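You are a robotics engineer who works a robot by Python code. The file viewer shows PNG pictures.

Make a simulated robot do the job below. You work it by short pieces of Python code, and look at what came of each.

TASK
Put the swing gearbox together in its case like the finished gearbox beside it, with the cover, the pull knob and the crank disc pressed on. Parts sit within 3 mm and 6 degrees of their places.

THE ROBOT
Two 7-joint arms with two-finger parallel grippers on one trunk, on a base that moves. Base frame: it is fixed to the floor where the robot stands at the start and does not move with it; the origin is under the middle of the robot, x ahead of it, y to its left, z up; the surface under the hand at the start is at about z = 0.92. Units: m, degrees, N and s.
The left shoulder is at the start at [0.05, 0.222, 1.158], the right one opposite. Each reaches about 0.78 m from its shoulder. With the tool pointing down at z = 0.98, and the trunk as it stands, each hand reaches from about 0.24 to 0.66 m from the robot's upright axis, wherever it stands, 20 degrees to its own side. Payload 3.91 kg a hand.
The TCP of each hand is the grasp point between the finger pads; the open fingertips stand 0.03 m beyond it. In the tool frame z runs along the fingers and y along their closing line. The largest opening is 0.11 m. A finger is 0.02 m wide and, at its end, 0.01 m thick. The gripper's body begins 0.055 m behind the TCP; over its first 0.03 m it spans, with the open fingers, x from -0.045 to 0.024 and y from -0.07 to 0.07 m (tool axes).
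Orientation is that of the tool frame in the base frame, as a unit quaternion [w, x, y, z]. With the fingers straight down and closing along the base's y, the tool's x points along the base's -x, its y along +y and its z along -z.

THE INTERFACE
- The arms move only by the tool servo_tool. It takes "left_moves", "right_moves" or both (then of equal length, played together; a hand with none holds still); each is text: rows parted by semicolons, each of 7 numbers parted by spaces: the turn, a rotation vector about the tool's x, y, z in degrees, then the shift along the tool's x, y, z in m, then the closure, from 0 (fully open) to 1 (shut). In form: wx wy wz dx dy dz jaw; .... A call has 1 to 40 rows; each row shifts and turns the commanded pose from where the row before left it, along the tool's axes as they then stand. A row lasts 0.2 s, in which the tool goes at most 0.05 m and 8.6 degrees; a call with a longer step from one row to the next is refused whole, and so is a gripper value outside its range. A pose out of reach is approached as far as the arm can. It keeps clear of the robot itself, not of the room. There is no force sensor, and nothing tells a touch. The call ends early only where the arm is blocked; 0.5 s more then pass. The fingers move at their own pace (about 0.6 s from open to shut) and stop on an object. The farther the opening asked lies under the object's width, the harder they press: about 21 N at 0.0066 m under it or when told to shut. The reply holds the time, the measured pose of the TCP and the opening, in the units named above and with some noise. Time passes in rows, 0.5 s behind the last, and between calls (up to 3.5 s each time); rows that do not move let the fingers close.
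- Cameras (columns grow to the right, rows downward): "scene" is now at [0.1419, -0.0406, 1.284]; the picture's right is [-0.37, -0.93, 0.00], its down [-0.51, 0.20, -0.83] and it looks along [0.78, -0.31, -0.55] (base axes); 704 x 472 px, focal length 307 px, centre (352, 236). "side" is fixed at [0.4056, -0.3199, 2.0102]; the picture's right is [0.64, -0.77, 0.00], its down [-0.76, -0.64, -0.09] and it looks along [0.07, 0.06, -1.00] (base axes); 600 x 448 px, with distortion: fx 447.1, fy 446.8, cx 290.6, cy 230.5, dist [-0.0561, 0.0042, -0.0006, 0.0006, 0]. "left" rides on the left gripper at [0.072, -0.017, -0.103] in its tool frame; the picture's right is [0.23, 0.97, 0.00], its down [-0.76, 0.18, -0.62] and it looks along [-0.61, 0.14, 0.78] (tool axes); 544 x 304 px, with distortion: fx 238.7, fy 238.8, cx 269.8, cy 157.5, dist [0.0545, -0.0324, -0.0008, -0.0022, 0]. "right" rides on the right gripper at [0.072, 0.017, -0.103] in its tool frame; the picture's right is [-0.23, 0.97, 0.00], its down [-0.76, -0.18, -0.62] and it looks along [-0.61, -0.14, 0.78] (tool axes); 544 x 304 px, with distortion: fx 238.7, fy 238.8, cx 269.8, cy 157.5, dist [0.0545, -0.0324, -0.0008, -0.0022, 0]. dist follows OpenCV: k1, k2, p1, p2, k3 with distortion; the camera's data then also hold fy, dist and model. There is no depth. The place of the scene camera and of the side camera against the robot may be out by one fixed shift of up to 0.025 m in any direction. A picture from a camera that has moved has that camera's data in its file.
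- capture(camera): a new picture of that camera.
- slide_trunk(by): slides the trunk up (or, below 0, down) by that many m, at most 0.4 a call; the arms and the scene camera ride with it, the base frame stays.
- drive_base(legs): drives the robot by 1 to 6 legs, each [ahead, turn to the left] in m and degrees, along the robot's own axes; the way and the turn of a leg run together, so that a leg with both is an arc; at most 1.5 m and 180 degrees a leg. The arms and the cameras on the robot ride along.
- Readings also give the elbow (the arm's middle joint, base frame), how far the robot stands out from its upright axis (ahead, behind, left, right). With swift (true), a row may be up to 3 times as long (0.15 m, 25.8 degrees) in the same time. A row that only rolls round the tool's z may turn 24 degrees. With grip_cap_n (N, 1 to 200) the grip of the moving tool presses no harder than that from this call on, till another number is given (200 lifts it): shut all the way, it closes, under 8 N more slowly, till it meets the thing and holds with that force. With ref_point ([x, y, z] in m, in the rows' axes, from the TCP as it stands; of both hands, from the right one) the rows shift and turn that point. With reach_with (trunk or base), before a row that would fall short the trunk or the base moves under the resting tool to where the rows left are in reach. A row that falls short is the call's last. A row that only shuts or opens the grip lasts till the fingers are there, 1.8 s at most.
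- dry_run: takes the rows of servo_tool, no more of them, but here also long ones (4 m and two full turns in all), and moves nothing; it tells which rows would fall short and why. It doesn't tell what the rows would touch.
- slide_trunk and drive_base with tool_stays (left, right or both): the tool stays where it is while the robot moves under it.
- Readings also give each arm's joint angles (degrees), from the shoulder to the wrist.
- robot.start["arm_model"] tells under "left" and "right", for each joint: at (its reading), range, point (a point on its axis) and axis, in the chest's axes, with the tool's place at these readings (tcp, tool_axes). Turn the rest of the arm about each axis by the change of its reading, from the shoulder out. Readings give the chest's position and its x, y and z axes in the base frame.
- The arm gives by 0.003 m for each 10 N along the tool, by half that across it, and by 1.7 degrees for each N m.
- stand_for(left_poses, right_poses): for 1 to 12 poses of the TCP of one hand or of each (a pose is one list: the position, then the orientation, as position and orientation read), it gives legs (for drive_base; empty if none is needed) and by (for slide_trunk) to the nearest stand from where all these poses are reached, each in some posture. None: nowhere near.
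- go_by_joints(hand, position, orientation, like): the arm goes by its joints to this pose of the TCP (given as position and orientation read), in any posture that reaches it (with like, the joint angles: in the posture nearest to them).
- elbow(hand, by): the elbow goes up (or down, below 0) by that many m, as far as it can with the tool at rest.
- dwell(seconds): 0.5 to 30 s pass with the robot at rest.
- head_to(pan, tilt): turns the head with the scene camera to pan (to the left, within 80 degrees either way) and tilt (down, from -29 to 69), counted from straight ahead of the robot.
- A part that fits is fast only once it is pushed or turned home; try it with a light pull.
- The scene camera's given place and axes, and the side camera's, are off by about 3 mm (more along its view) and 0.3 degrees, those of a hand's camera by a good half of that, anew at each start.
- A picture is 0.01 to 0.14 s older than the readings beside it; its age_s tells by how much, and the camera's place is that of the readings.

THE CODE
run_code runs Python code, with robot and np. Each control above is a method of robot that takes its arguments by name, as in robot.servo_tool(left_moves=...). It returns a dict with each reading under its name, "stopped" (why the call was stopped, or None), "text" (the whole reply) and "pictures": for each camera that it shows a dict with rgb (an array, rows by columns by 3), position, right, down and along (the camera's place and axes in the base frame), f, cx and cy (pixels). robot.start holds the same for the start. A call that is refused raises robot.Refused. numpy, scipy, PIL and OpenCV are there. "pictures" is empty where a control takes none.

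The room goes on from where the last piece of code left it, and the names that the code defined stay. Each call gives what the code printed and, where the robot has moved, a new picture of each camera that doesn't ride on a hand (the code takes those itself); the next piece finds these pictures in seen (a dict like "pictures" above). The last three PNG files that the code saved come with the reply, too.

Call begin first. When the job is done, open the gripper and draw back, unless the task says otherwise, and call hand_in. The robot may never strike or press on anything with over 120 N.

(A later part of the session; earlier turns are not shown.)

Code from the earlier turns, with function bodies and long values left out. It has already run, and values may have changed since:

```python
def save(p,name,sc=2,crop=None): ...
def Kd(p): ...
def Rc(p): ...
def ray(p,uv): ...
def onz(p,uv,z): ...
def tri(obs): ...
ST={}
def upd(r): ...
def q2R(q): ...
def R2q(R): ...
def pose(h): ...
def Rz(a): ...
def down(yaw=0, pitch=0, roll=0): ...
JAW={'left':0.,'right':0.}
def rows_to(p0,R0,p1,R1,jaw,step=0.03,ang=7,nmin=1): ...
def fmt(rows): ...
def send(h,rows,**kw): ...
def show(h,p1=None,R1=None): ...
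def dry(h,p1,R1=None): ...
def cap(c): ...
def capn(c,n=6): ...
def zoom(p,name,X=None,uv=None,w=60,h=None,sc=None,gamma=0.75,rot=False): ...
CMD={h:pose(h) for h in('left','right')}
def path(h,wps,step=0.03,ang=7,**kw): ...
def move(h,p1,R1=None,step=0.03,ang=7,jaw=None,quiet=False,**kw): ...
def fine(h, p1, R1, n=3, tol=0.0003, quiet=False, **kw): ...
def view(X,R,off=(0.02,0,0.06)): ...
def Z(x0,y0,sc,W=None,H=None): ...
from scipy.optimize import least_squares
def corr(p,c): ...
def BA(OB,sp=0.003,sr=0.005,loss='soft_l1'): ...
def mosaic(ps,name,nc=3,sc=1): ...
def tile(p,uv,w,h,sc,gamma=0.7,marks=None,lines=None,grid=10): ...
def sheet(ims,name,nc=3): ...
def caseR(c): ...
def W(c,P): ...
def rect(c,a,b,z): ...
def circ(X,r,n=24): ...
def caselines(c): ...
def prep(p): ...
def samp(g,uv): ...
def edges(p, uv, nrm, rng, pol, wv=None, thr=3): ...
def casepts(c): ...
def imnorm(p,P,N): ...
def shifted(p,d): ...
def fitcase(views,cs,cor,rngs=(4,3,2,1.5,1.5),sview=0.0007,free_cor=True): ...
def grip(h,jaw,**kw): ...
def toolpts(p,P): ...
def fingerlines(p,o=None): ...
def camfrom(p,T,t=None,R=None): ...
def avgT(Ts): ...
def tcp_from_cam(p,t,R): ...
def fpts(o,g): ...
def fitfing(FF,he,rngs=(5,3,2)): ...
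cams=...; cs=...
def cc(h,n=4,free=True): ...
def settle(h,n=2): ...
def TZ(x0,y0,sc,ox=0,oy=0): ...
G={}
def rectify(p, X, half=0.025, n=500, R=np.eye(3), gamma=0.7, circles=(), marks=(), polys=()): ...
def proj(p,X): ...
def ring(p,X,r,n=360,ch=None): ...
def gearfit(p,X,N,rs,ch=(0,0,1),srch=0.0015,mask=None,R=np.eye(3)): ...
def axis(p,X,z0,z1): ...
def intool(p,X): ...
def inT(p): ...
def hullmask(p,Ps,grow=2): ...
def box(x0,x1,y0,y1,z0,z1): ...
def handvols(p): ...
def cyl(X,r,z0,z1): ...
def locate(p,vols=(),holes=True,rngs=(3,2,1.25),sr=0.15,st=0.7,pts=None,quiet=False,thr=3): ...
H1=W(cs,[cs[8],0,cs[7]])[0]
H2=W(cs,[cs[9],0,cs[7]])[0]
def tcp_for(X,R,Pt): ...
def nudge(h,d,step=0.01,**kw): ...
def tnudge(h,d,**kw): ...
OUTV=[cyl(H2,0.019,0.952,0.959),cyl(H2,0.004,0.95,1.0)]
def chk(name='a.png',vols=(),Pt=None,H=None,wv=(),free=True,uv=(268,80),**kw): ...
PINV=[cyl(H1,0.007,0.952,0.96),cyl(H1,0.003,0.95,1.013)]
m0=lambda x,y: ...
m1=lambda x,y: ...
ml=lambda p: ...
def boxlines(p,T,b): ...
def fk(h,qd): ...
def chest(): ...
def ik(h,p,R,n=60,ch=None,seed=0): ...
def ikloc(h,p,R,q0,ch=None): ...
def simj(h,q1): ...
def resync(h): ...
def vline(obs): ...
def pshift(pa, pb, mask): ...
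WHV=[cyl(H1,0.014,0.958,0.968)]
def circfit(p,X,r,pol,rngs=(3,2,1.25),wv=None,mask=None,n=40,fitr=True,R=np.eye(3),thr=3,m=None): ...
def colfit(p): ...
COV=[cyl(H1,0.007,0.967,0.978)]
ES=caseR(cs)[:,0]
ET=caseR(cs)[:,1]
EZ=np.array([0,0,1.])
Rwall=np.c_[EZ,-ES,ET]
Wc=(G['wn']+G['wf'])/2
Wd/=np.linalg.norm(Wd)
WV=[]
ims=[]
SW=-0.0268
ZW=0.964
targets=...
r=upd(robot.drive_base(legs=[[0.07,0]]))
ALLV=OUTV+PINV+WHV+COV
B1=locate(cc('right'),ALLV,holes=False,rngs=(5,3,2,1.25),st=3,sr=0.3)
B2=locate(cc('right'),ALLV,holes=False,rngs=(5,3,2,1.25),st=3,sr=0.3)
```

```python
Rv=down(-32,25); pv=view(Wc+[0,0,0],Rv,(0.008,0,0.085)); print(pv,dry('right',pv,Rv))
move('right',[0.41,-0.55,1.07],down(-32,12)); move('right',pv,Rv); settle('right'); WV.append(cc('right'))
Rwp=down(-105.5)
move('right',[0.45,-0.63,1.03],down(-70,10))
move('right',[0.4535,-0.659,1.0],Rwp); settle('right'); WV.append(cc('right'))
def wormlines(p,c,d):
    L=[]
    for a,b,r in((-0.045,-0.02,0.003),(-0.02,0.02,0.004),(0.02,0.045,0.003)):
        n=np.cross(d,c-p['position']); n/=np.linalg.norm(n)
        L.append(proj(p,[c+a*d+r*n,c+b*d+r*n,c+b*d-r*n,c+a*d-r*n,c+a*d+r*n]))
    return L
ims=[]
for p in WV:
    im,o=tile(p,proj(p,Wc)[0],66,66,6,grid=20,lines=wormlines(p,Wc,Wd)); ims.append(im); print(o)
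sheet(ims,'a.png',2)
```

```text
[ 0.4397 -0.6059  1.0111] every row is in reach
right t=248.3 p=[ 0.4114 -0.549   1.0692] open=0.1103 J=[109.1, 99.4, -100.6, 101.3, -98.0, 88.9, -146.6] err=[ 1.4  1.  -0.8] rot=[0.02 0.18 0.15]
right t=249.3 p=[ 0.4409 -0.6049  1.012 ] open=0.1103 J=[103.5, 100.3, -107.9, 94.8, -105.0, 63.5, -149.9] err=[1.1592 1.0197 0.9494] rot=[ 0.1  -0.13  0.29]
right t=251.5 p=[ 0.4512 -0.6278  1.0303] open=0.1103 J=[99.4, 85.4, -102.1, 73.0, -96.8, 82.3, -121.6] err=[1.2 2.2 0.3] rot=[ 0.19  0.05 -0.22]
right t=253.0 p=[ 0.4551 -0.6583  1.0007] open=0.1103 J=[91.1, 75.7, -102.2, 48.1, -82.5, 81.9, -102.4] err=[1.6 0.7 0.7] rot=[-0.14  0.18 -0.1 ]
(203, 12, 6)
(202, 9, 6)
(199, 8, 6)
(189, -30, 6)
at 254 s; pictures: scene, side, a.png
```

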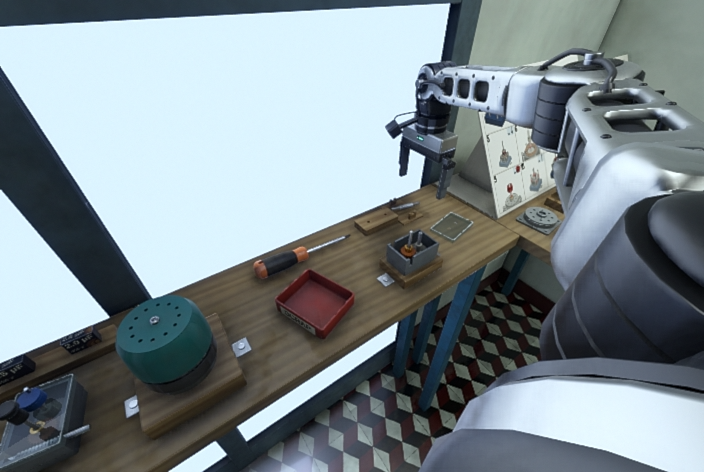

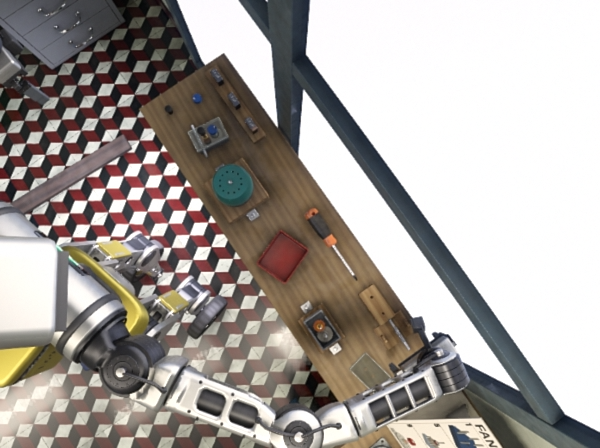

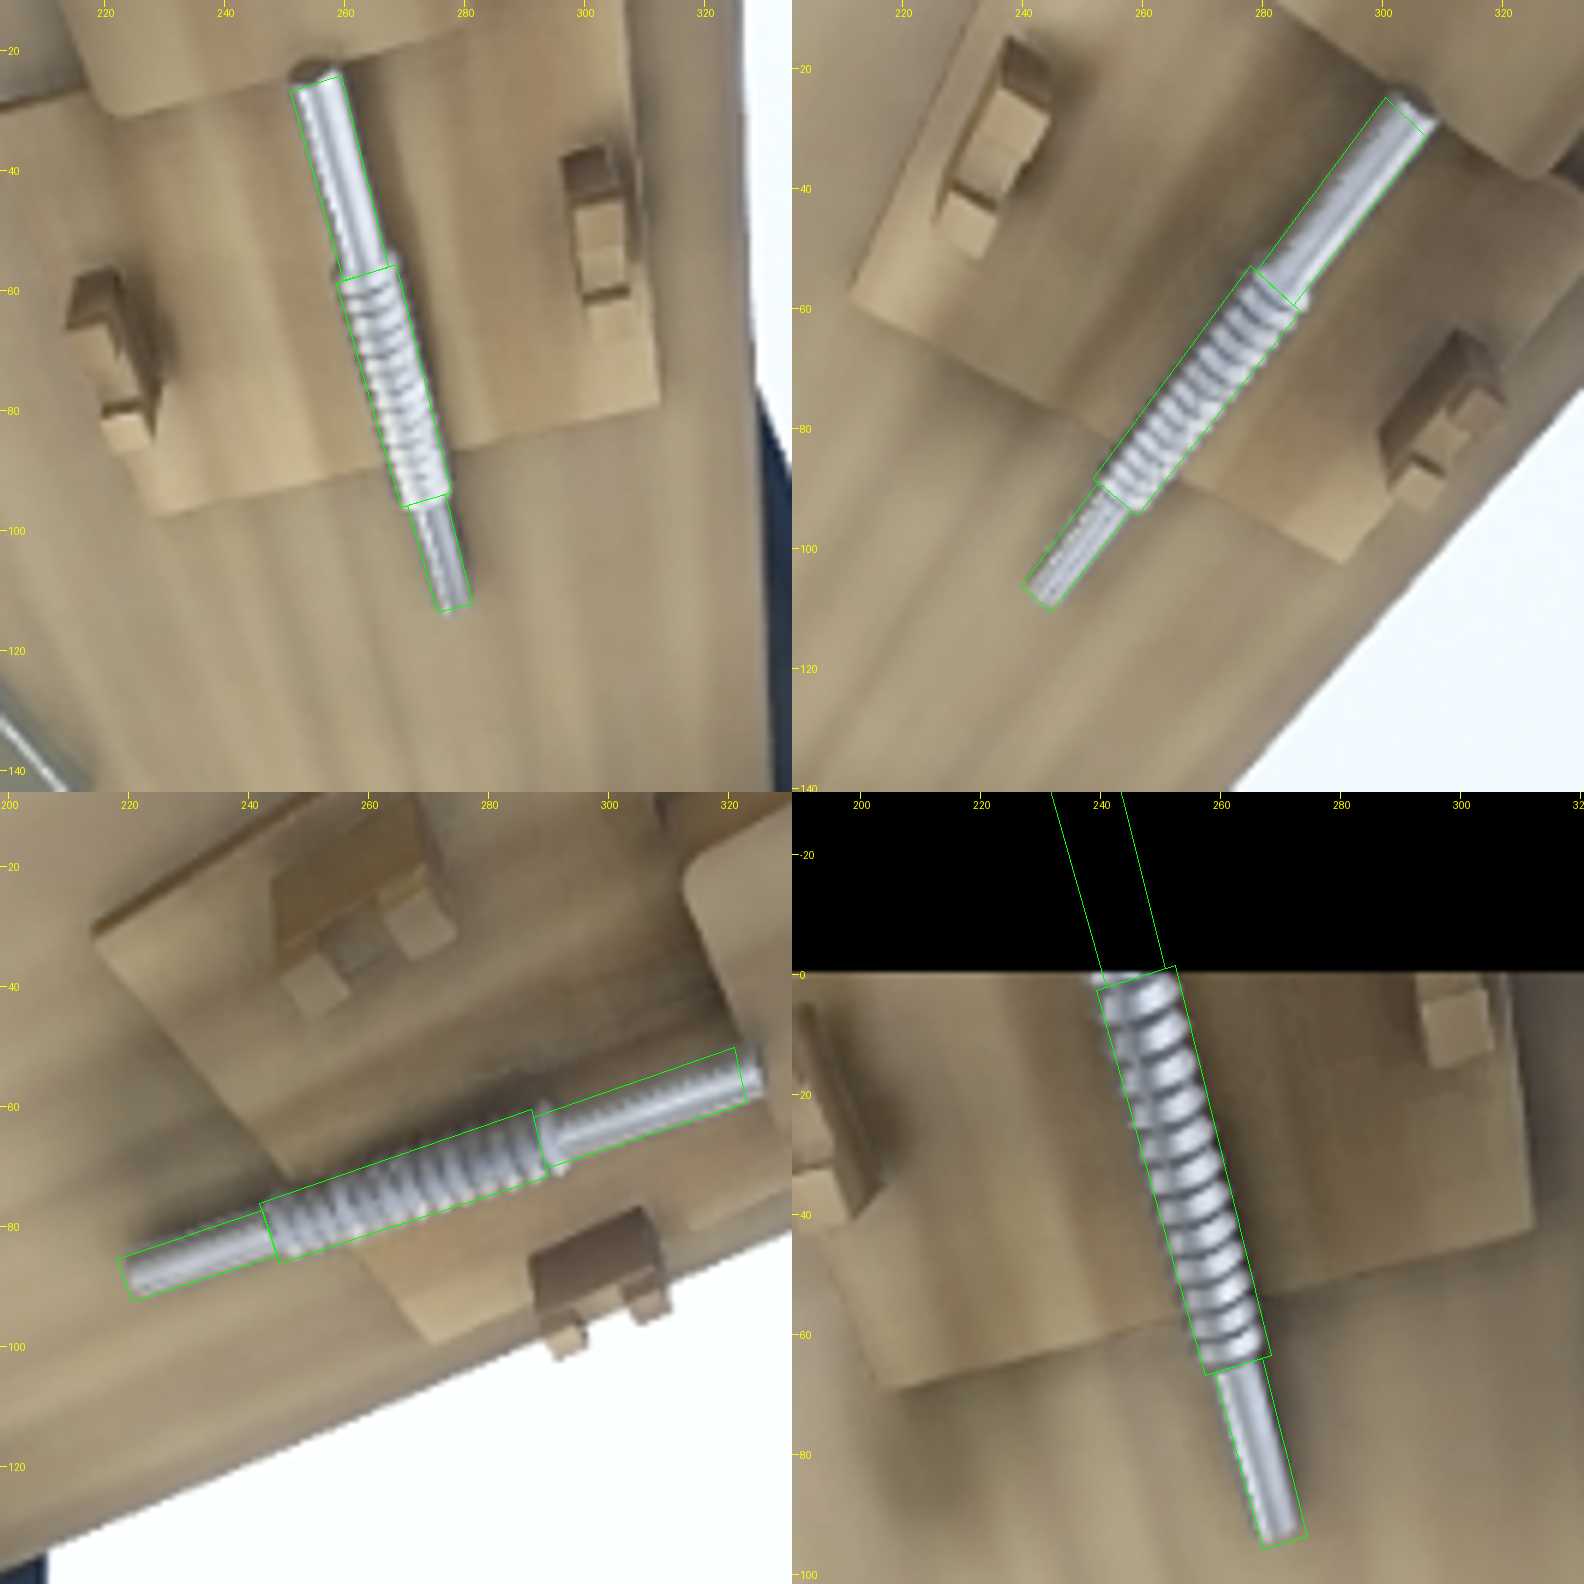

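```python
Wc=Wc-0.0006*Wd; Ef=Wc+0.045*Wd
def rodfit(p,c,d,segs,rngs=(3,2,1.25),m=None):
    # lateral shift and yaw of a rod lying at known height, from its two outlines
    lat=np.cross([0,0,1.],d); lat/=np.linalg.norm(lat); x=np.zeros(3)
    def pts(x):
        P=[];N=[]
        for a,b,r in segs:
            for s in np.arange(a,b,0.0015):
                q=c+s*d+(x[0]+x[1]*s)*lat; n=np.cross(d,q-p['position']); n/=np.linalg.norm(n)
                for sg in(1,-1): P.append(q+sg*(r+x[2])*n); N.append(sg*n)
        return np.array(P),np.array(N)
    for rng in rngs:
        P,N=pts(x); uv=proj(p,P); t=proj(p,P+1e-4*d)-uv; n=np.c_[t[:,1],-t[:,0]]; n/=np.linalg.norm(n,axis=1)[:,None]
        n*=np.sign(((proj(p,P+1e-4*N)-uv)*n).sum(1))[:,None]
        e,ok,b=edges(p,uv,n,rng,-1,(-1,0,1),thr=2)
        if m is not None:
            iu=uv.round().astype(int); ok&=m[iu[:,1].clip(0,303),iu[:,0].clip(0,543)]==0
        s=least_squares(lambda x:((proj(p,pts(x)[0])-e)*n).sum(1)[ok],x,x_scale=0.001,loss='cauchy',f_scale=0.4); x=s.x
    d2=d+x[1]*lat; return c+x[0]*lat,d2/np.linalg.norm(d2),x[2],ok.sum()
SEG=[(-0.042,-0.023,0.003),(-0.018,0.018,0.004),(0.023,0.043,0.003)]
for p in(WV[0],WV[3]):
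    c,d,dr,n=rodfit(p,Wc,Wd,SEG); print(c,np.degrees(np.arctan2(d[1],d[0])),dr,n)
tg=Ef-0.004*Wd
move('right',[tg[0],tg[1],0.975],Rwp,jaw=0.83); settle('right')
for zt in(0.96,0.954):
    A1=cc('right'); c,d,dr,n=rodfit(A1,Wc,Wd,SEG,m=hullmask(A1,handvols(A1))); e=intool(A1,c+0.041*d); print(c,np.degrees(np.arctan2(d[1],d[0])),n,'grip pt in tool',e*1000,'dir',d@A1['tcp'][1])
    tnudge('right',[0,e[1],CMD['right'][0][2]-zt],step=0.005)
A1=cc('right'); c,d,dr,n=rodfit(A1,Wc,Wd,SEG,m=hullmask(A1,handvols(A1))); e=intool(A1,c+0.041*d); print(c,n,'grip pt in tool',e*1000,'dir',d@A1['tcp'][1]); show('right',*CMD['right'])
tile(A1,(262,70),70,70,7,lines=wormlines(A1,c,d)+fingerlines(A1))[0].save('a.png')
```

```text
[ 0.4645 -0.6206  0.9307] -105.55921897263646 0.0002389034952085295 102
[ 0.4638 -0.6204  0.9307] -105.7211210461397 0.00013441156230326656 75
right t=254.4 p=[ 0.4565 -0.6592  0.9745] open=0.0187 J=[86.8, 74.4, -102.5, 46.3, -79.9, 78.1, -103.6] err=[ 3.09    0.2195 -0.5   ] rot=[-0.23  0.11  0.13]
[ 0.4643 -0.6206  0.9307] -105.55824378643199 76 grip pt in tool [-0.7231 -1.2668 51.3423] dir [-0.9836 -0.003   0.1802]
[ 0.4642 -0.6205  0.9307] -105.61479019443154 76 grip pt in tool [-0.3734  0.5365 36.608 ] dir [-0.9836 -0.0028  0.1801]
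[ 0.4636 -0.6204  0.9307] 71 grip pt in tool [-0.1643 -0.1734 31.1886] dir [-0.9836 -0.0011  0.1803]
right t=257.9 p=[ 0.4535 -0.6585  0.9549] open=0.0187 J=[83.1, 73.4, -102.7, 44.9, -77.7, 75.1, -104.5] err=[0.7937 0.7243 0.9   ] rot=[-0.23  0.11  0.13]
at 258 s; pictures: scene, side, a.png
```

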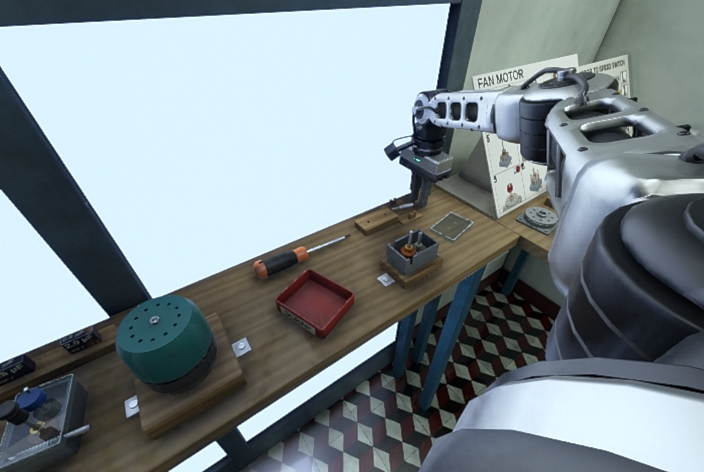

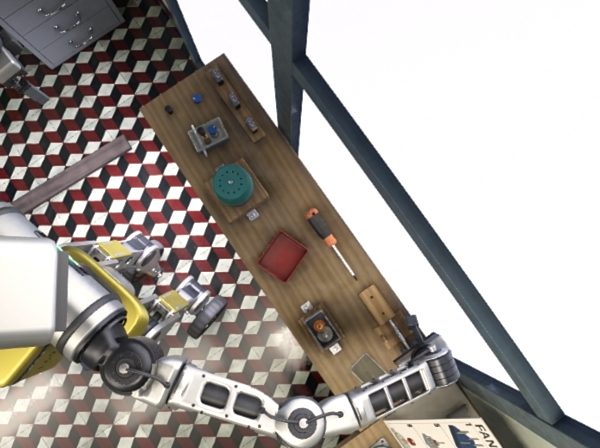

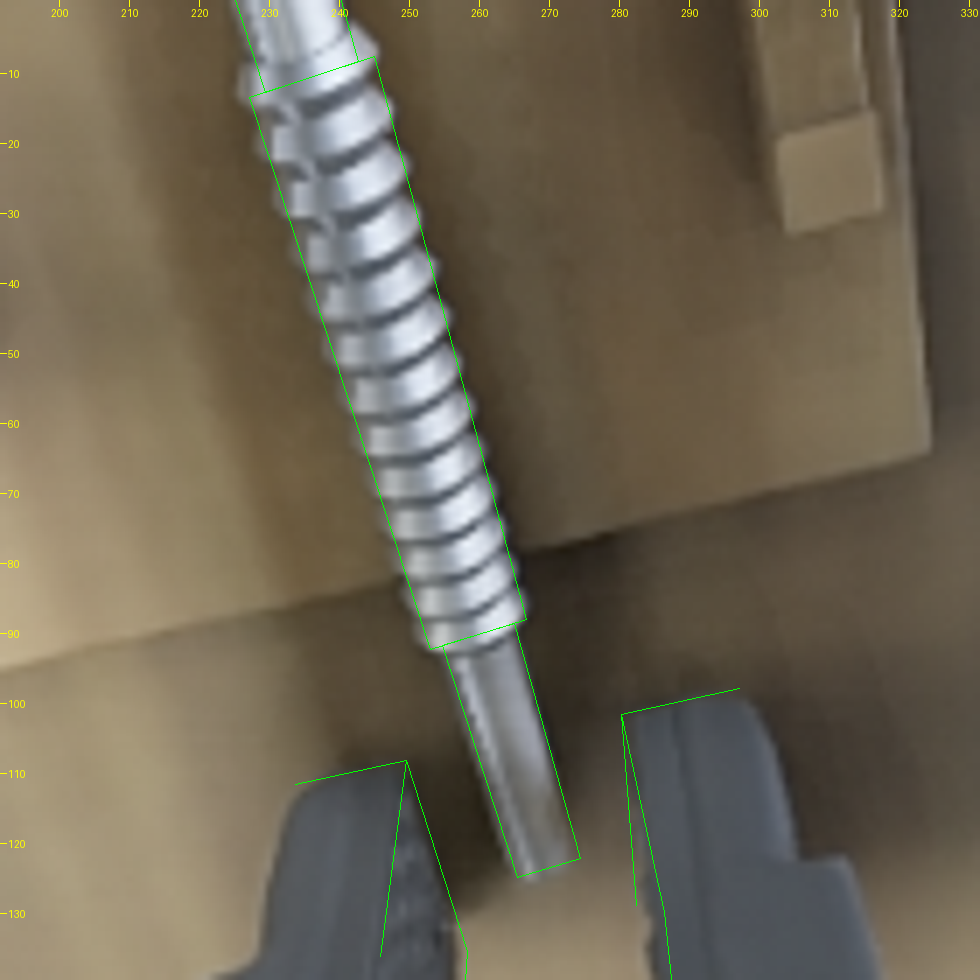

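```python
Wc=Wc-0.0006*Wd
pm=np.zeros((304,544),np.uint8); pm[8:85,225:325]=1
prev=A1
for i in range(6):
    nudge('right',[0,0,-0.001 if i<3 else -0.0007],step=0.002); p=cc('right')
    d_,c_=pshift(prev,p,pm); print(round(CMD['right'][0][2],4),ST['right_position'],d_,c_); prev=p
    if i>=2 and d_[1]<0.08: break
```

```text
0.953 [0.4547, -0.6583, 0.9526] [0.67 2.09] 0.98
0.952 [0.455, -0.6589, 0.953] [-0.18  0.81] 0.98
0.951 [0.4552, -0.6594, 0.9515] [0.12 0.61] 0.97
0.9503 [0.4548, -0.6583, 0.951] [-0.12  0.7 ] 0.99
0.9496 [0.4548, -0.6583, 0.951] [-0.05  0.  ] 1.0
at 263 s; pictures: scene, side
```

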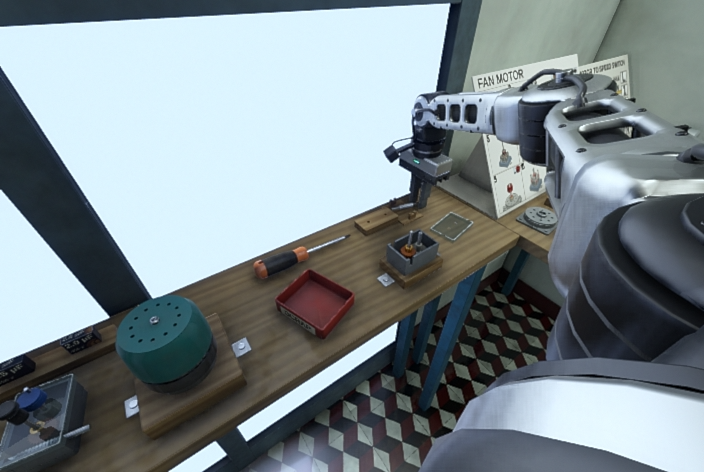

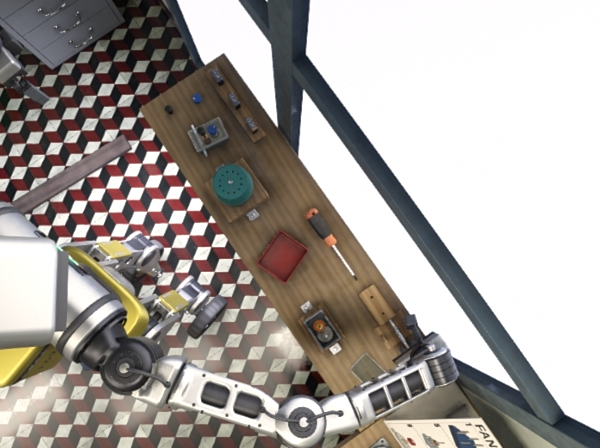

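```python
nudge('right',[0,0,0.0006],step=0.002)
A2=cc('right'); c,d,dr,n=rodfit(A2,Wc,Wd,SEG,m=hullmask(A2,handvols(A2))); print('before: centre in tool',intool(A2,c)*1000,'dir',d@A2['tcp'][1])
grip('right',0.91); grip('right',1.0)
A3=cc('right'); c,d,dr,n=rodfit(A3,Wc,Wd,SEG,m=hullmask(A3,handvols(A3))); Ct=intool(A3,c); Dt=d@A3['tcp'][1]; print('after',Ct*1000,Dt)
p0=CMD['right'][0]
path('right',[(p0+[0,0,0.008],None,0.002)]); settle('right',3)
A4=cc('right'); wm=hullmask(inT(A3),[cyl(Ct+s*Dt,0.004,(Ct+s*Dt)[2]-0.002,(Ct+s*Dt)[2]+0.002) for s in np.arange(-0.018,0.02,0.002)],0); print(pshift(A3,A4,wm))
sheet([tile(p,(255,66),45,66,6,lines=wormlines(inT(p),Ct,Dt))[0] for p in(A2,A3,A4)],'a.png')
```

```text
before: centre in tool [39.9162  0.1076 19.4473] dir [-0.9836 -0.0065  0.1801]
right opening 0.0094
right opening 0.0049
after [40.0676  0.3666 19.5495] [-0.9836 -0.0016  0.1801]
(array([ 0.08, -0.03]), np.float64(1.0))
at 268 s; pictures: scene, side, a.png
```

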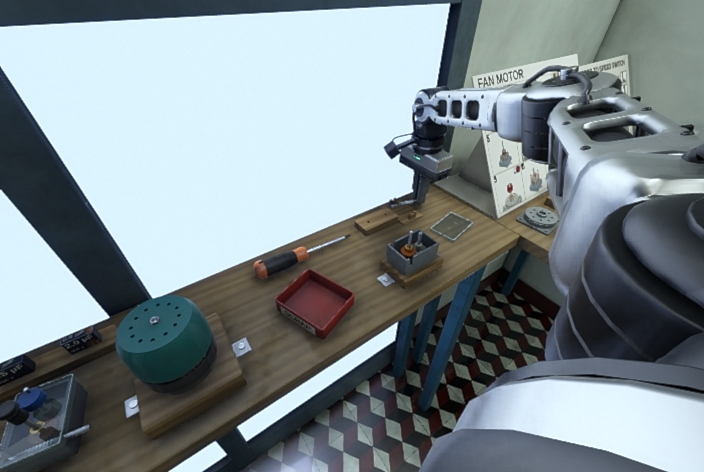

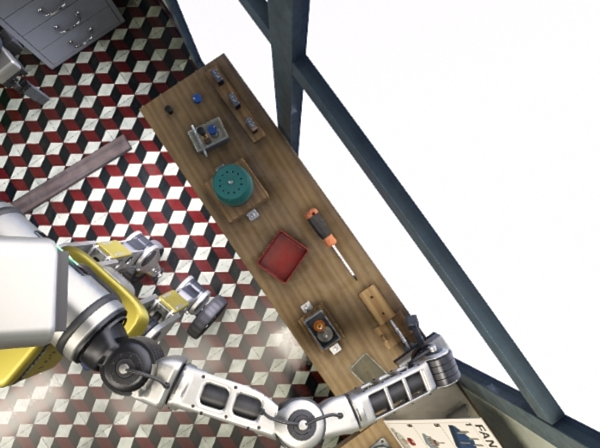

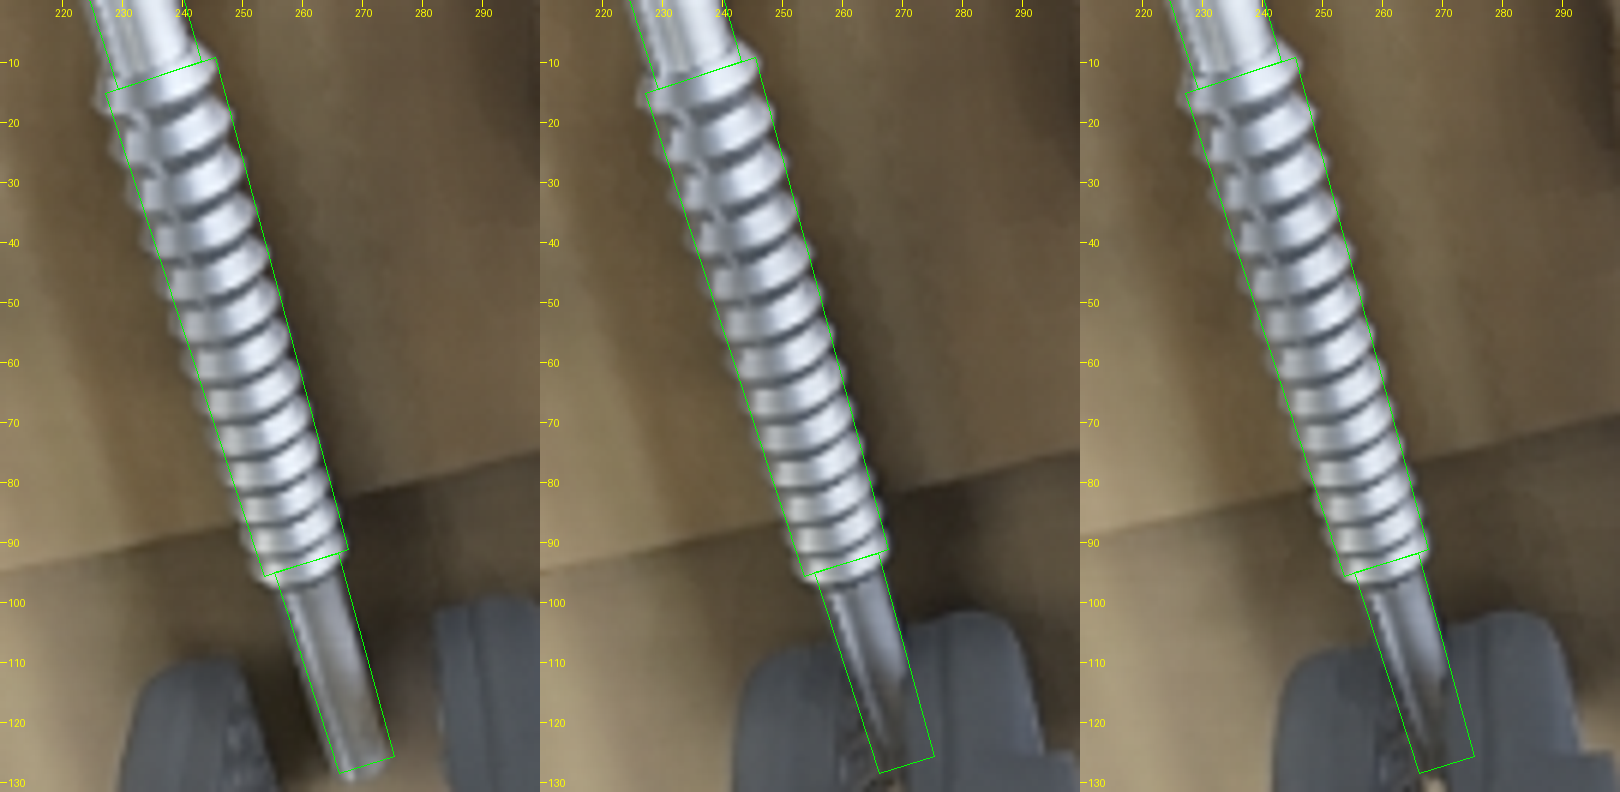

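```python
Rws=down(np.degrees(cs[2])+90,np.degrees(np.arcsin(Dt[2])))
dw=Rws@Dt; Rws=Rz(np.degrees(np.arctan2(ET[1],ET[0])-np.arctan2(dw[1],dw[0])))@Rws; print(Rws@Dt,ET)
SC=W(cs,[SW,0,ZW])[0]; print(SC)
nudge('right',[0,0,0.05],step=0.01)
path('right',[(CMD['right'][0]+[0,0.03,0.065],None,0.015)])
pw=tcp_for([SC[0],SC[1],1.045],Rws,Ct); print(pw,dry('right',pw,Rws))
move('right',pw,Rws,step=0.015,ang=5); settle('right')
wv_=[cyl(Ct+s*Dt,0.005,(Ct+s*Dt)[2]-0.004,(Ct+s*Dt)[2]+0.004) for s in np.arange(-0.04,0.046,0.004)]
def wchk():
    q,X=chk(vols=wv_,Pt=Ct,H=SC,wv=ALLV,holes=False,uv=(250,78)); D=q['tcp'][1]@Dt; o=(X-SC)
    print('   s,t,z',np.array([o@ES,o@ET,o[2]])*1000,'yaw',np.degrees(D@ES).round(2),'slope',np.degrees(D[2]).round(2),'slip',pshift(A4,q,wm)); return q,X,D
q,X,D=wchk()
```

```text
[ 0.9642 -0.2651 -0.    ] [ 0.9642 -0.2651  0.    ]
[ 0.3649 -0.4397  0.964 ]
[ 0.3994 -0.4495  1.0714] every row is in reach
right t=275.2 p=[ 0.3993 -0.4496  1.0708] open=0.0049 J=[96.4, 99.3, -89.0, 118.9, -93.0, 88.4, -145.2] err=[-0.0975 -0.0841 -0.6465] rot=[ 0.27  0.15 -0.16]
locate: n 49 med 0.147 shift mm [ 0.2434 -0.2713 -0.0387] rot [-0.0072 -0.0136  0.0099]
part [ 0.3653 -0.4396  1.0453] off mm [ 0.4686  0.0737 81.3414] tilt [10.04 -2.67] z-cmd 0.38
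   s,t,z [-0.1952  0.4323 81.3414] yaw 0.01 slope 0.07 slip (array([-1.54,  0.76]), np.float64(0.54))
at 276 s; pictures: scene, side, a.png
```

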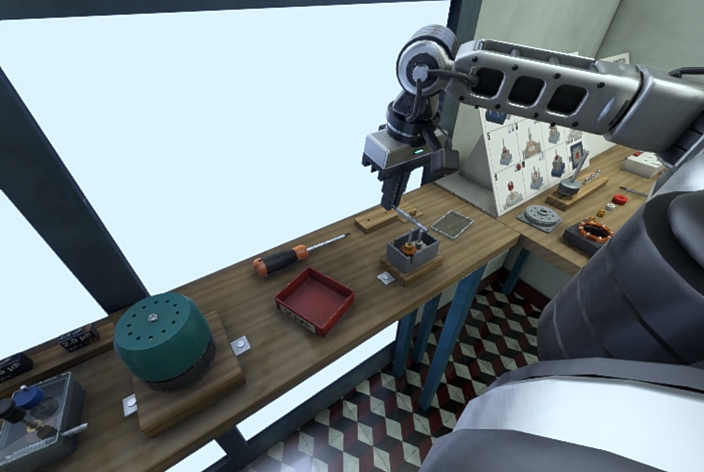

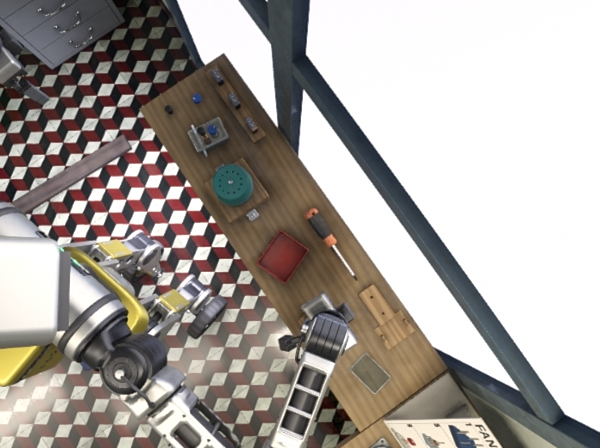

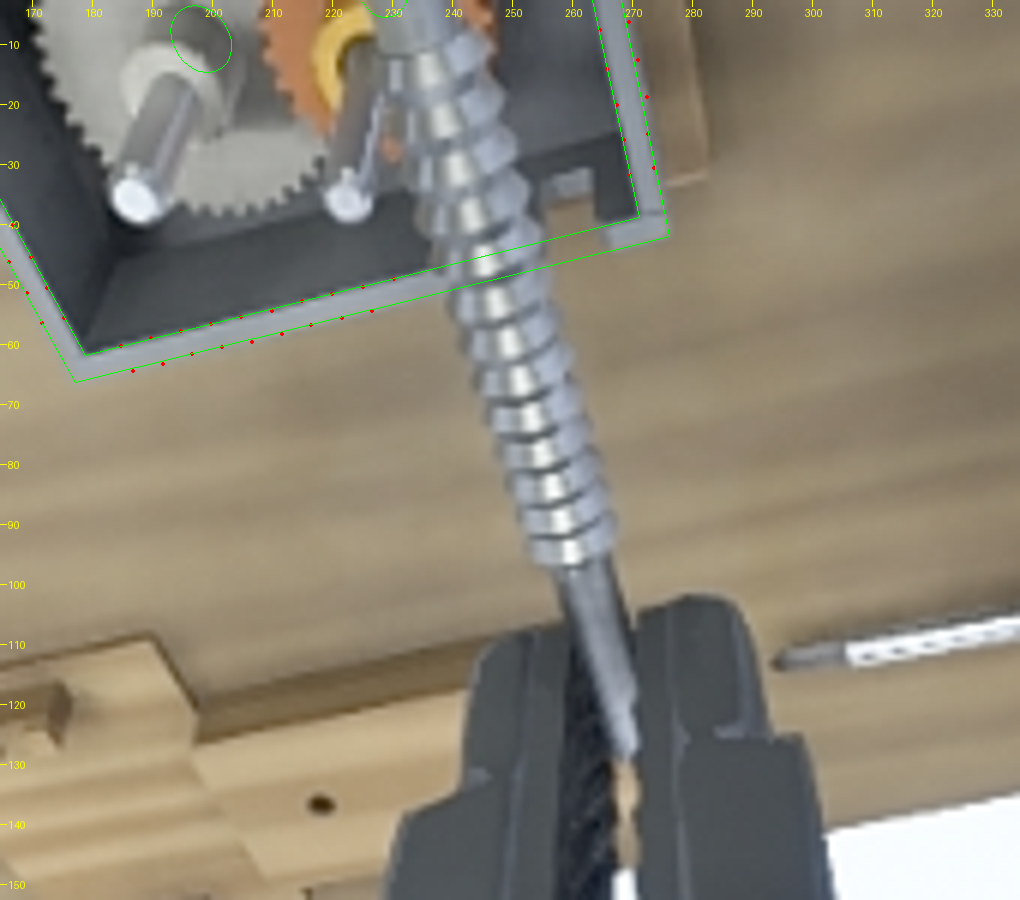

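```python
nudge('right',np.r_[(SC-X)[:2]*0.8,0.990-X[2]],step=0.01); q,X,D=wchk()
sc=capn('scene',8)
sheet([tile(p,(250,66),45,66,6,lines=wormlines(inT(p),Ct,Dt))[0] for p in(A4,q)],'b.png')
tile(sc,proj(sc,X)[0],40,40,10,lines=wormlines(sc,X,D)+[proj(sc,l) for l in caselines(cs)[:1]])[0].save('c.png')
```

```text
locate: n 61 med 0.164 shift mm [ 0.719  -0.5576 -0.4506] rot [ 0.0428 -0.0232  0.0292]
part [ 0.3661 -0.44    0.9897] off mm [ 1.1999 -0.2955 25.6741] tilt [ 9.99 -2.59] z-cmd 0.02
   s,t,z [-0.0332  1.2353 25.6741] yaw 0.04 slope 0.0 slip (array([-0.31,  0.16]), np.float64(0.76))
at 278 s; pictures: scene, side, a.png, b.png, c.png
```

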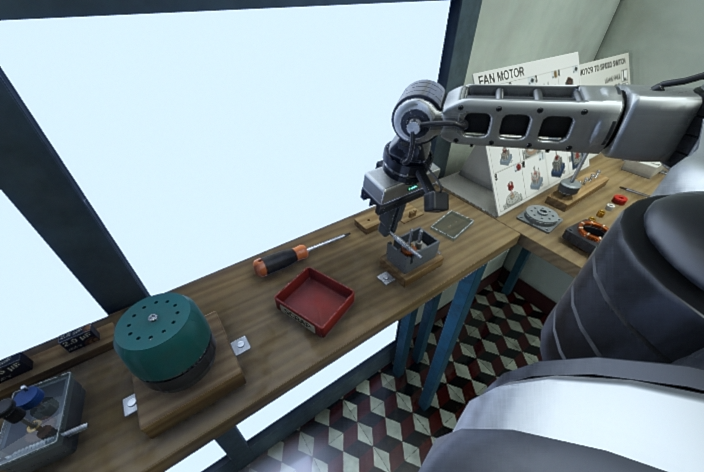

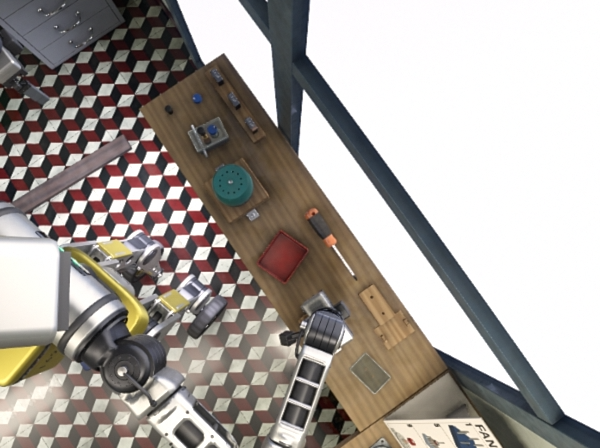

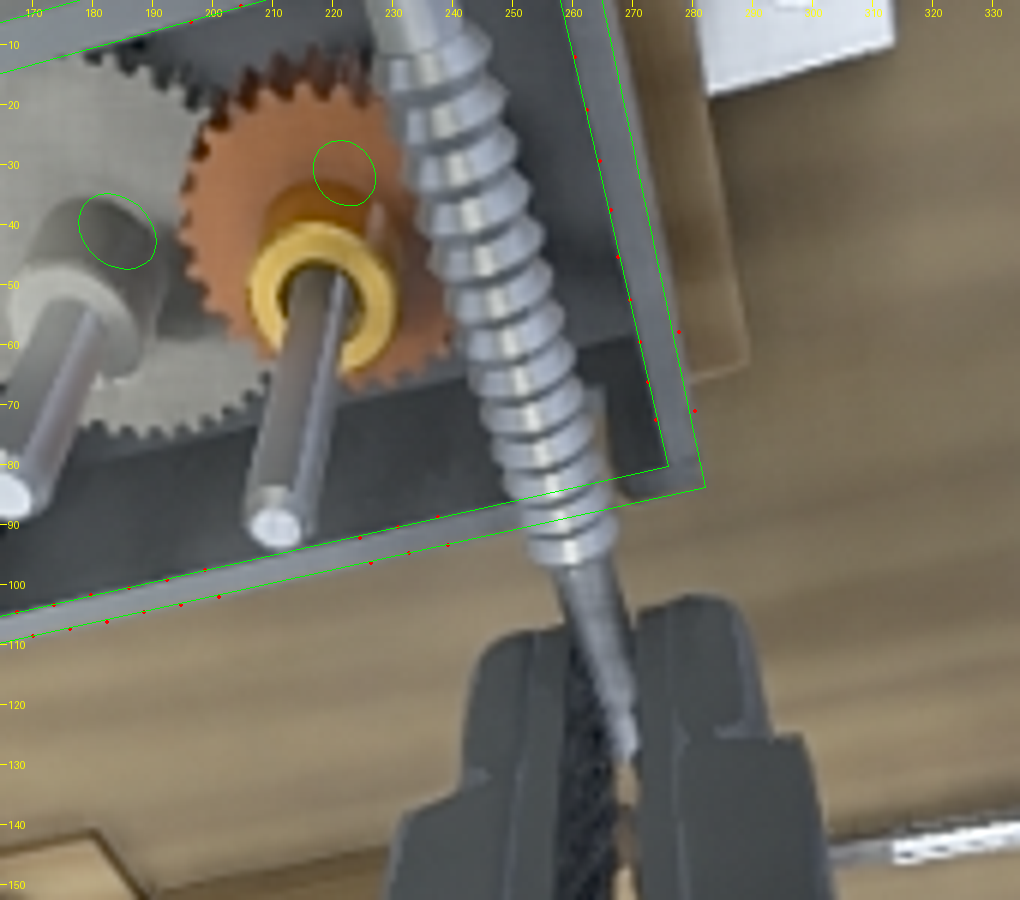

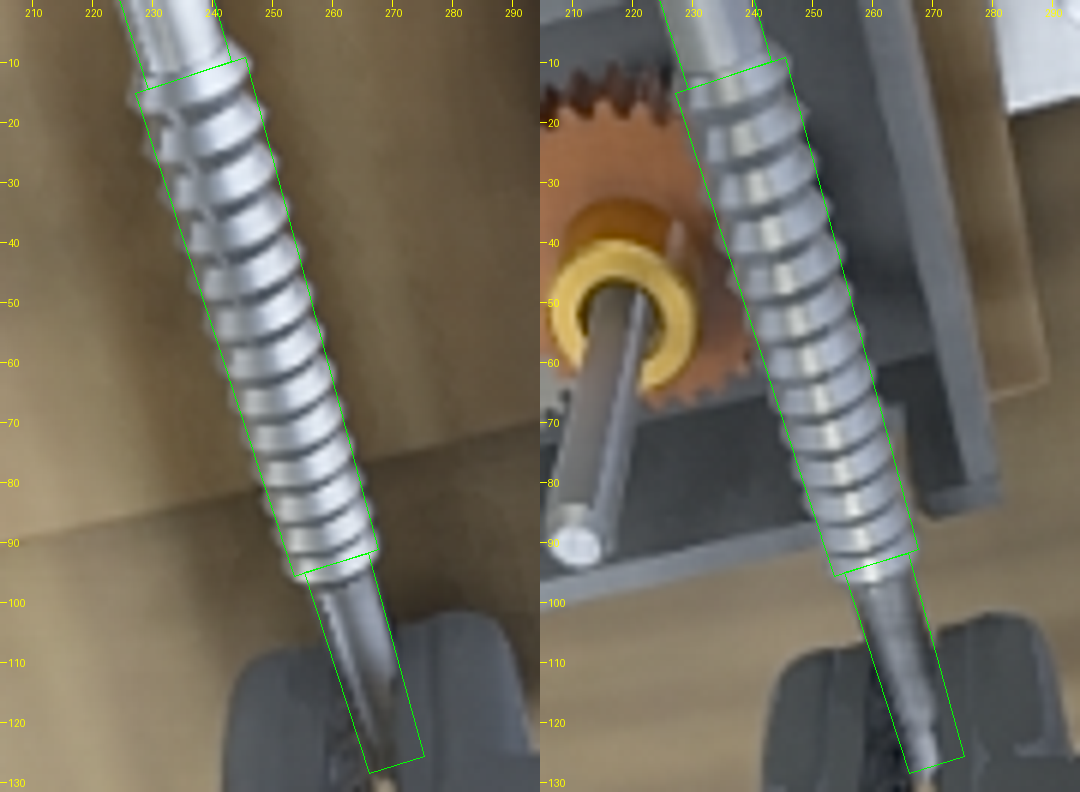

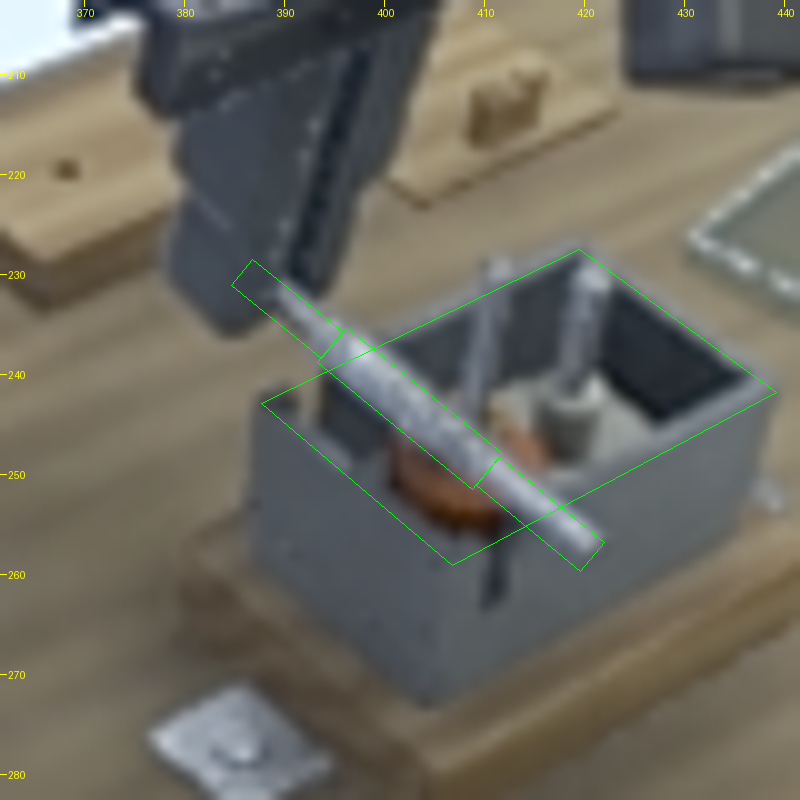

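```python
qref=q
def wchk():
    q,X=chk(vols=wv_,Pt=Ct,H=SC,wv=ALLV,holes=False,uv=(250,78),quiet=True); D=q['tcp'][1]@Dt; o=(X-SC); sl=pshift(qref,q,wm)
    print('   s,t,z',np.array([o@ES,o@ET,o[2]])*1000,'yaw',np.degrees(D@ES).round(2),'slope',np.degrees(D[2]).round(2),'slip',sl); return q,X,D,sl
for zt in(0.987,0.985,0.9825,0.980,0.977,0.974,0.971,0.968,0.9655):
    e=(SC-X)[:2]; e=e*0.7 if np.linalg.norm(e)>0.0003 else e*0
    nudge('right',np.r_[e,zt-X[2]],step=0.002); q,X,D,sl=wchk()
    if q['tcp'][0][2]-CMD['right'][0][2]>0.0015 or np.linalg.norm(sl[0])>0.8: break
tile(q,(250,66),45,66,6,lines=wormlines(inT(q),Ct,Dt))[0].save('b.png')
```

```text
part [ 0.3645 -0.4394  0.987 ] off mm [-0.3587  0.3201 22.9519] tilt [10.   -2.67] z-cmd -0.02
   s,t,z [-0.2136 -0.4307 22.9519] yaw 0.06 slope 0.03 slip (array([ 0.01, -0.  ]), np.float64(0.99))
part [ 0.3646 -0.4395  0.9854] off mm [-0.3057  0.2338 21.3502] tilt [10.   -2.66] z-cmd 0.33
   s,t,z [-0.1444 -0.3567 21.3502] yaw 0.08 slope 0.02 slip (array([ 0.02, -0.  ]), np.float64(0.98))
part [ 0.3653 -0.4404  0.9825] off mm [ 0.4068 -0.6484 18.4936] tilt [ 9.98 -2.66] z-cmd 0.32
   s,t,z [ 0.5173  0.5641 18.4936] yaw 0.06 slope 0.01 slip (array([0.02, 0.01]), np.float64(0.98))
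part [ 0.365  -0.4395  0.9799] off mm [ 0.1076  0.2032 15.8944] tilt [10.01 -2.62] z-cmd 0.22
   s,t,z [-0.2244  0.0499 15.8944] yaw 0.09 slope 0.03 slip (array([0.03, 0.  ]), np.float64(0.96))
part [ 0.3651 -0.4394  0.9773] off mm [ 0.2111  0.3441 13.284 ] tilt [10.02 -2.62] z-cmd 0.51
   s,t,z [-0.3878  0.1124 13.284 ] yaw 0.05 slope 0.03 slip (array([0.01, 0.01]), np.float64(0.95))
part [ 0.365  -0.4394  0.9736] off mm [0.1355 0.2822 9.5651] tilt [ 9.97 -2.7 ] z-cmd 0.06
   s,t,z [-0.3081  0.0558  9.5651] yaw 0.08 slope 0.01 slip (array([-0.  ,  0.01]), np.float64(0.89))
part [ 0.365  -0.4394  0.9714] off mm [0.1767 0.2989 7.4182] tilt [ 9.93 -2.7 ] z-cmd 0.45
   s,t,z [-0.335   0.0912  7.4182] yaw 0.12 slope -0.03 slip (array([0., 0.]), np.float64(0.87))
part [ 0.3651 -0.4396  0.9681] off mm [0.2717 0.1273 4.087 ] tilt [ 9.95 -2.69] z-cmd 0.55
   s,t,z [-0.1947  0.2282  4.087 ] yaw 0.11 slope -0.02 slip (array([0., 0.]), np.float64(0.85))
part [ 0.3646 -0.4399  0.965 ] off mm [-0.2654 -0.1876  1.0435] tilt [ 9.94 -2.65] z-cmd 0.08
   s,t,z [ 0.2513 -0.2062  1.0435] yaw 0.13 slope -0.03 slip (array([ 0.19, -0.  ]), np.float64(0.8))
at 289 s; pictures: scene, side, a.png, b.png
```

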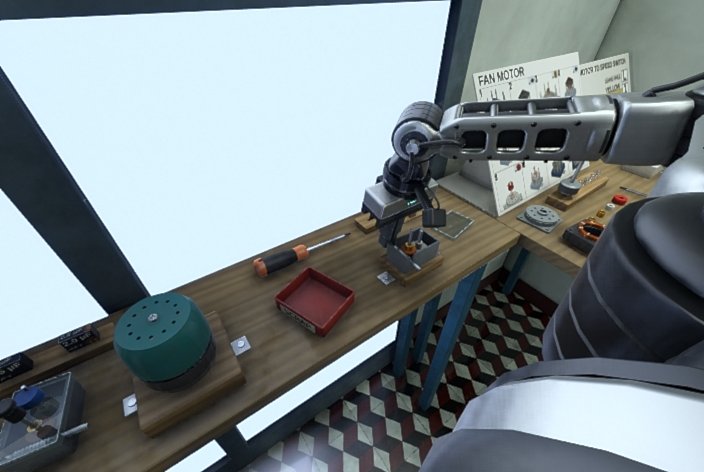

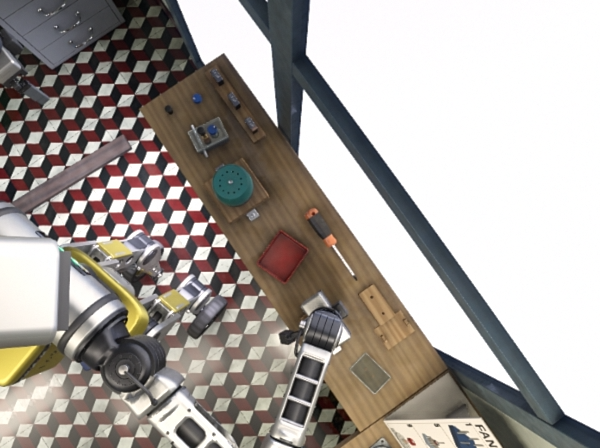

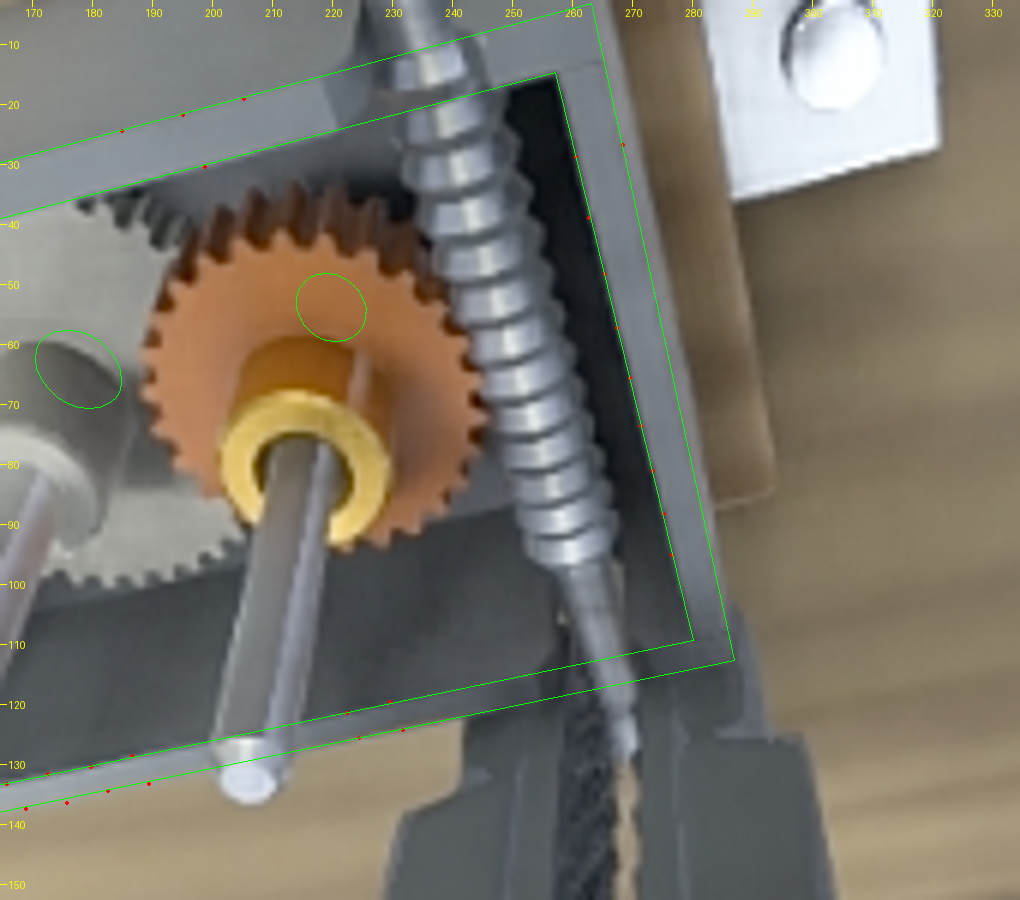

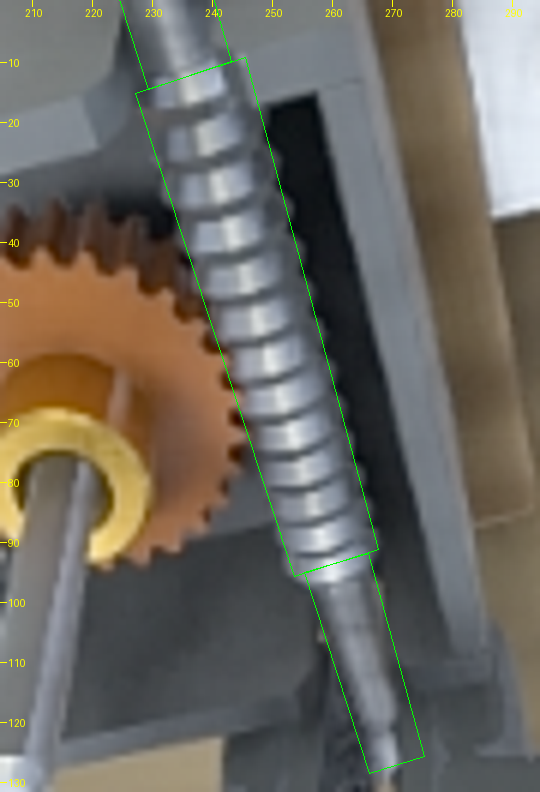

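```python
nudge('right',[0,0,-0.0006],step=0.002); grip('right',0.85)
path('right',[(CMD['right'][0]+ET*0.004+[0,0,0.004],None,0.003),(CMD['right'][0]+ET*0.006+[0,0,0.08],None,0.02)])
JAW['right']=0
move('right',view([0.357,-0.458,0.97],down(-15,0),(0.0,0,0.095)),down(-15,0)); settle('right')
WOV=[cyl(SC+s*ET,0.005,0.96,0.968) for s in np.arange(-0.045,0.046,0.005)]
B1=locate(cc('right'),ALLV+WOV,holes=False)
move('right',view([0.36,-0.452,0.97],down(-105,0),(0.0,0,0.095)),down(-105,0)); settle('right')
B2=locate(cc('right'),ALLV+WOV,holes=False)
sheet([tile(B,(272,75),70,70,5,lines=wormlines(B,SC,ET)+[axis(B,H2,0.958,0.9987),axis(B,H1,0.977,1.011)])[0] for B in(B1,B2)],'a.png')
CV=[]
for yaw,pit,off in [(-94,0,(0.0,0,0.10)),(-94,22,(0.005,0,0.085)),(-35,15,(0.005,0,0.085))]:
    Rv=down(yaw,pit); pv=view([0.347,-0.635,0.928],Rv,off)
    if not CV: move('right',[0.35,-0.58,1.07],Rv)
    t=dry('right',pv,Rv)
    if 'every row' not in t: print(yaw,pit,t); continue
    move('right',pv,Rv); settle('right'); CV.append(cc('right'))
ims=[]
for p in CV:
    im,o=tile(p,proj(p,[0.347,-0.635,0.928])[0],70,70,5,grid=20); ims.append(im); print(o)
sheet(ims,'b.png',2)
```

```text
right opening 0.0169
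right t=292.9 p=[ 0.358  -0.4576  1.065 ] open=0.1099 J=[91.6, 102.0, -84.6, 118.0, -87.0, 96.1, -148.9] err=[1.  0.4 0. ] rot=[ 0.1  -0.13 -0.06]
locate: n 74 med 0.148 shift mm [ 0.45    0.2434 -0.2603] rot [0.0201 0.003  0.0064]
right t=296.3 p=[ 0.363  -0.4522  1.065 ] open=0.1099 J=[89.0, 100.8, -82.1, 118.2, -86.7, 96.2, -57.2] err=[ 3.  -0.2  0. ] rot=[-0.07  0.09 -0.11]
locate: n 69 med 0.145 shift mm [-0.2174 -0.2218 -0.0477] rot [-0.0164  0.0099 -0.0007]
right t=298.2 p=[ 0.3522 -0.5781  1.0707] open=0.1099 J=[86.1, 103.4, -81.1, 94.6, -88.4, 95.0, -94.7] err=[2.2 1.9 0.7] rot=[ 0.16 -0.01  0.03]
right t=299.3 p=[ 0.3495 -0.6362  1.0284] open=0.1099 J=[81.9, 100.6, -84.9, 80.6, -87.8, 87.4, -106.0] err=[ 2.5 -1.2  0.4] rot=[ 0.16 -0.01 -0.13]
right t=301.0 p=[ 0.3516 -0.608   1.0092] open=0.1099 J=[75.9, 103.5, -86.3, 103.3, -111.2, 81.4, -82.4] err=[ 2.7022 -0.1394  0.5163] rot=[ 0.21 -0.38 -0.05]
right t=303.7 p=[ 0.3344 -0.6242  1.0112] open=0.1099 J=[79.4, 112.9, -89.4, 98.4, -93.0, 66.2, -158.0] err=[ 1.4648  0.9517 -0.1978] rot=[-0.04 -0.16  0.15]
(197, 8, 5)
(196, 9, 5)
(196, 8, 5)
at 304 s; pictures: scene, side, a.png, b.png
```

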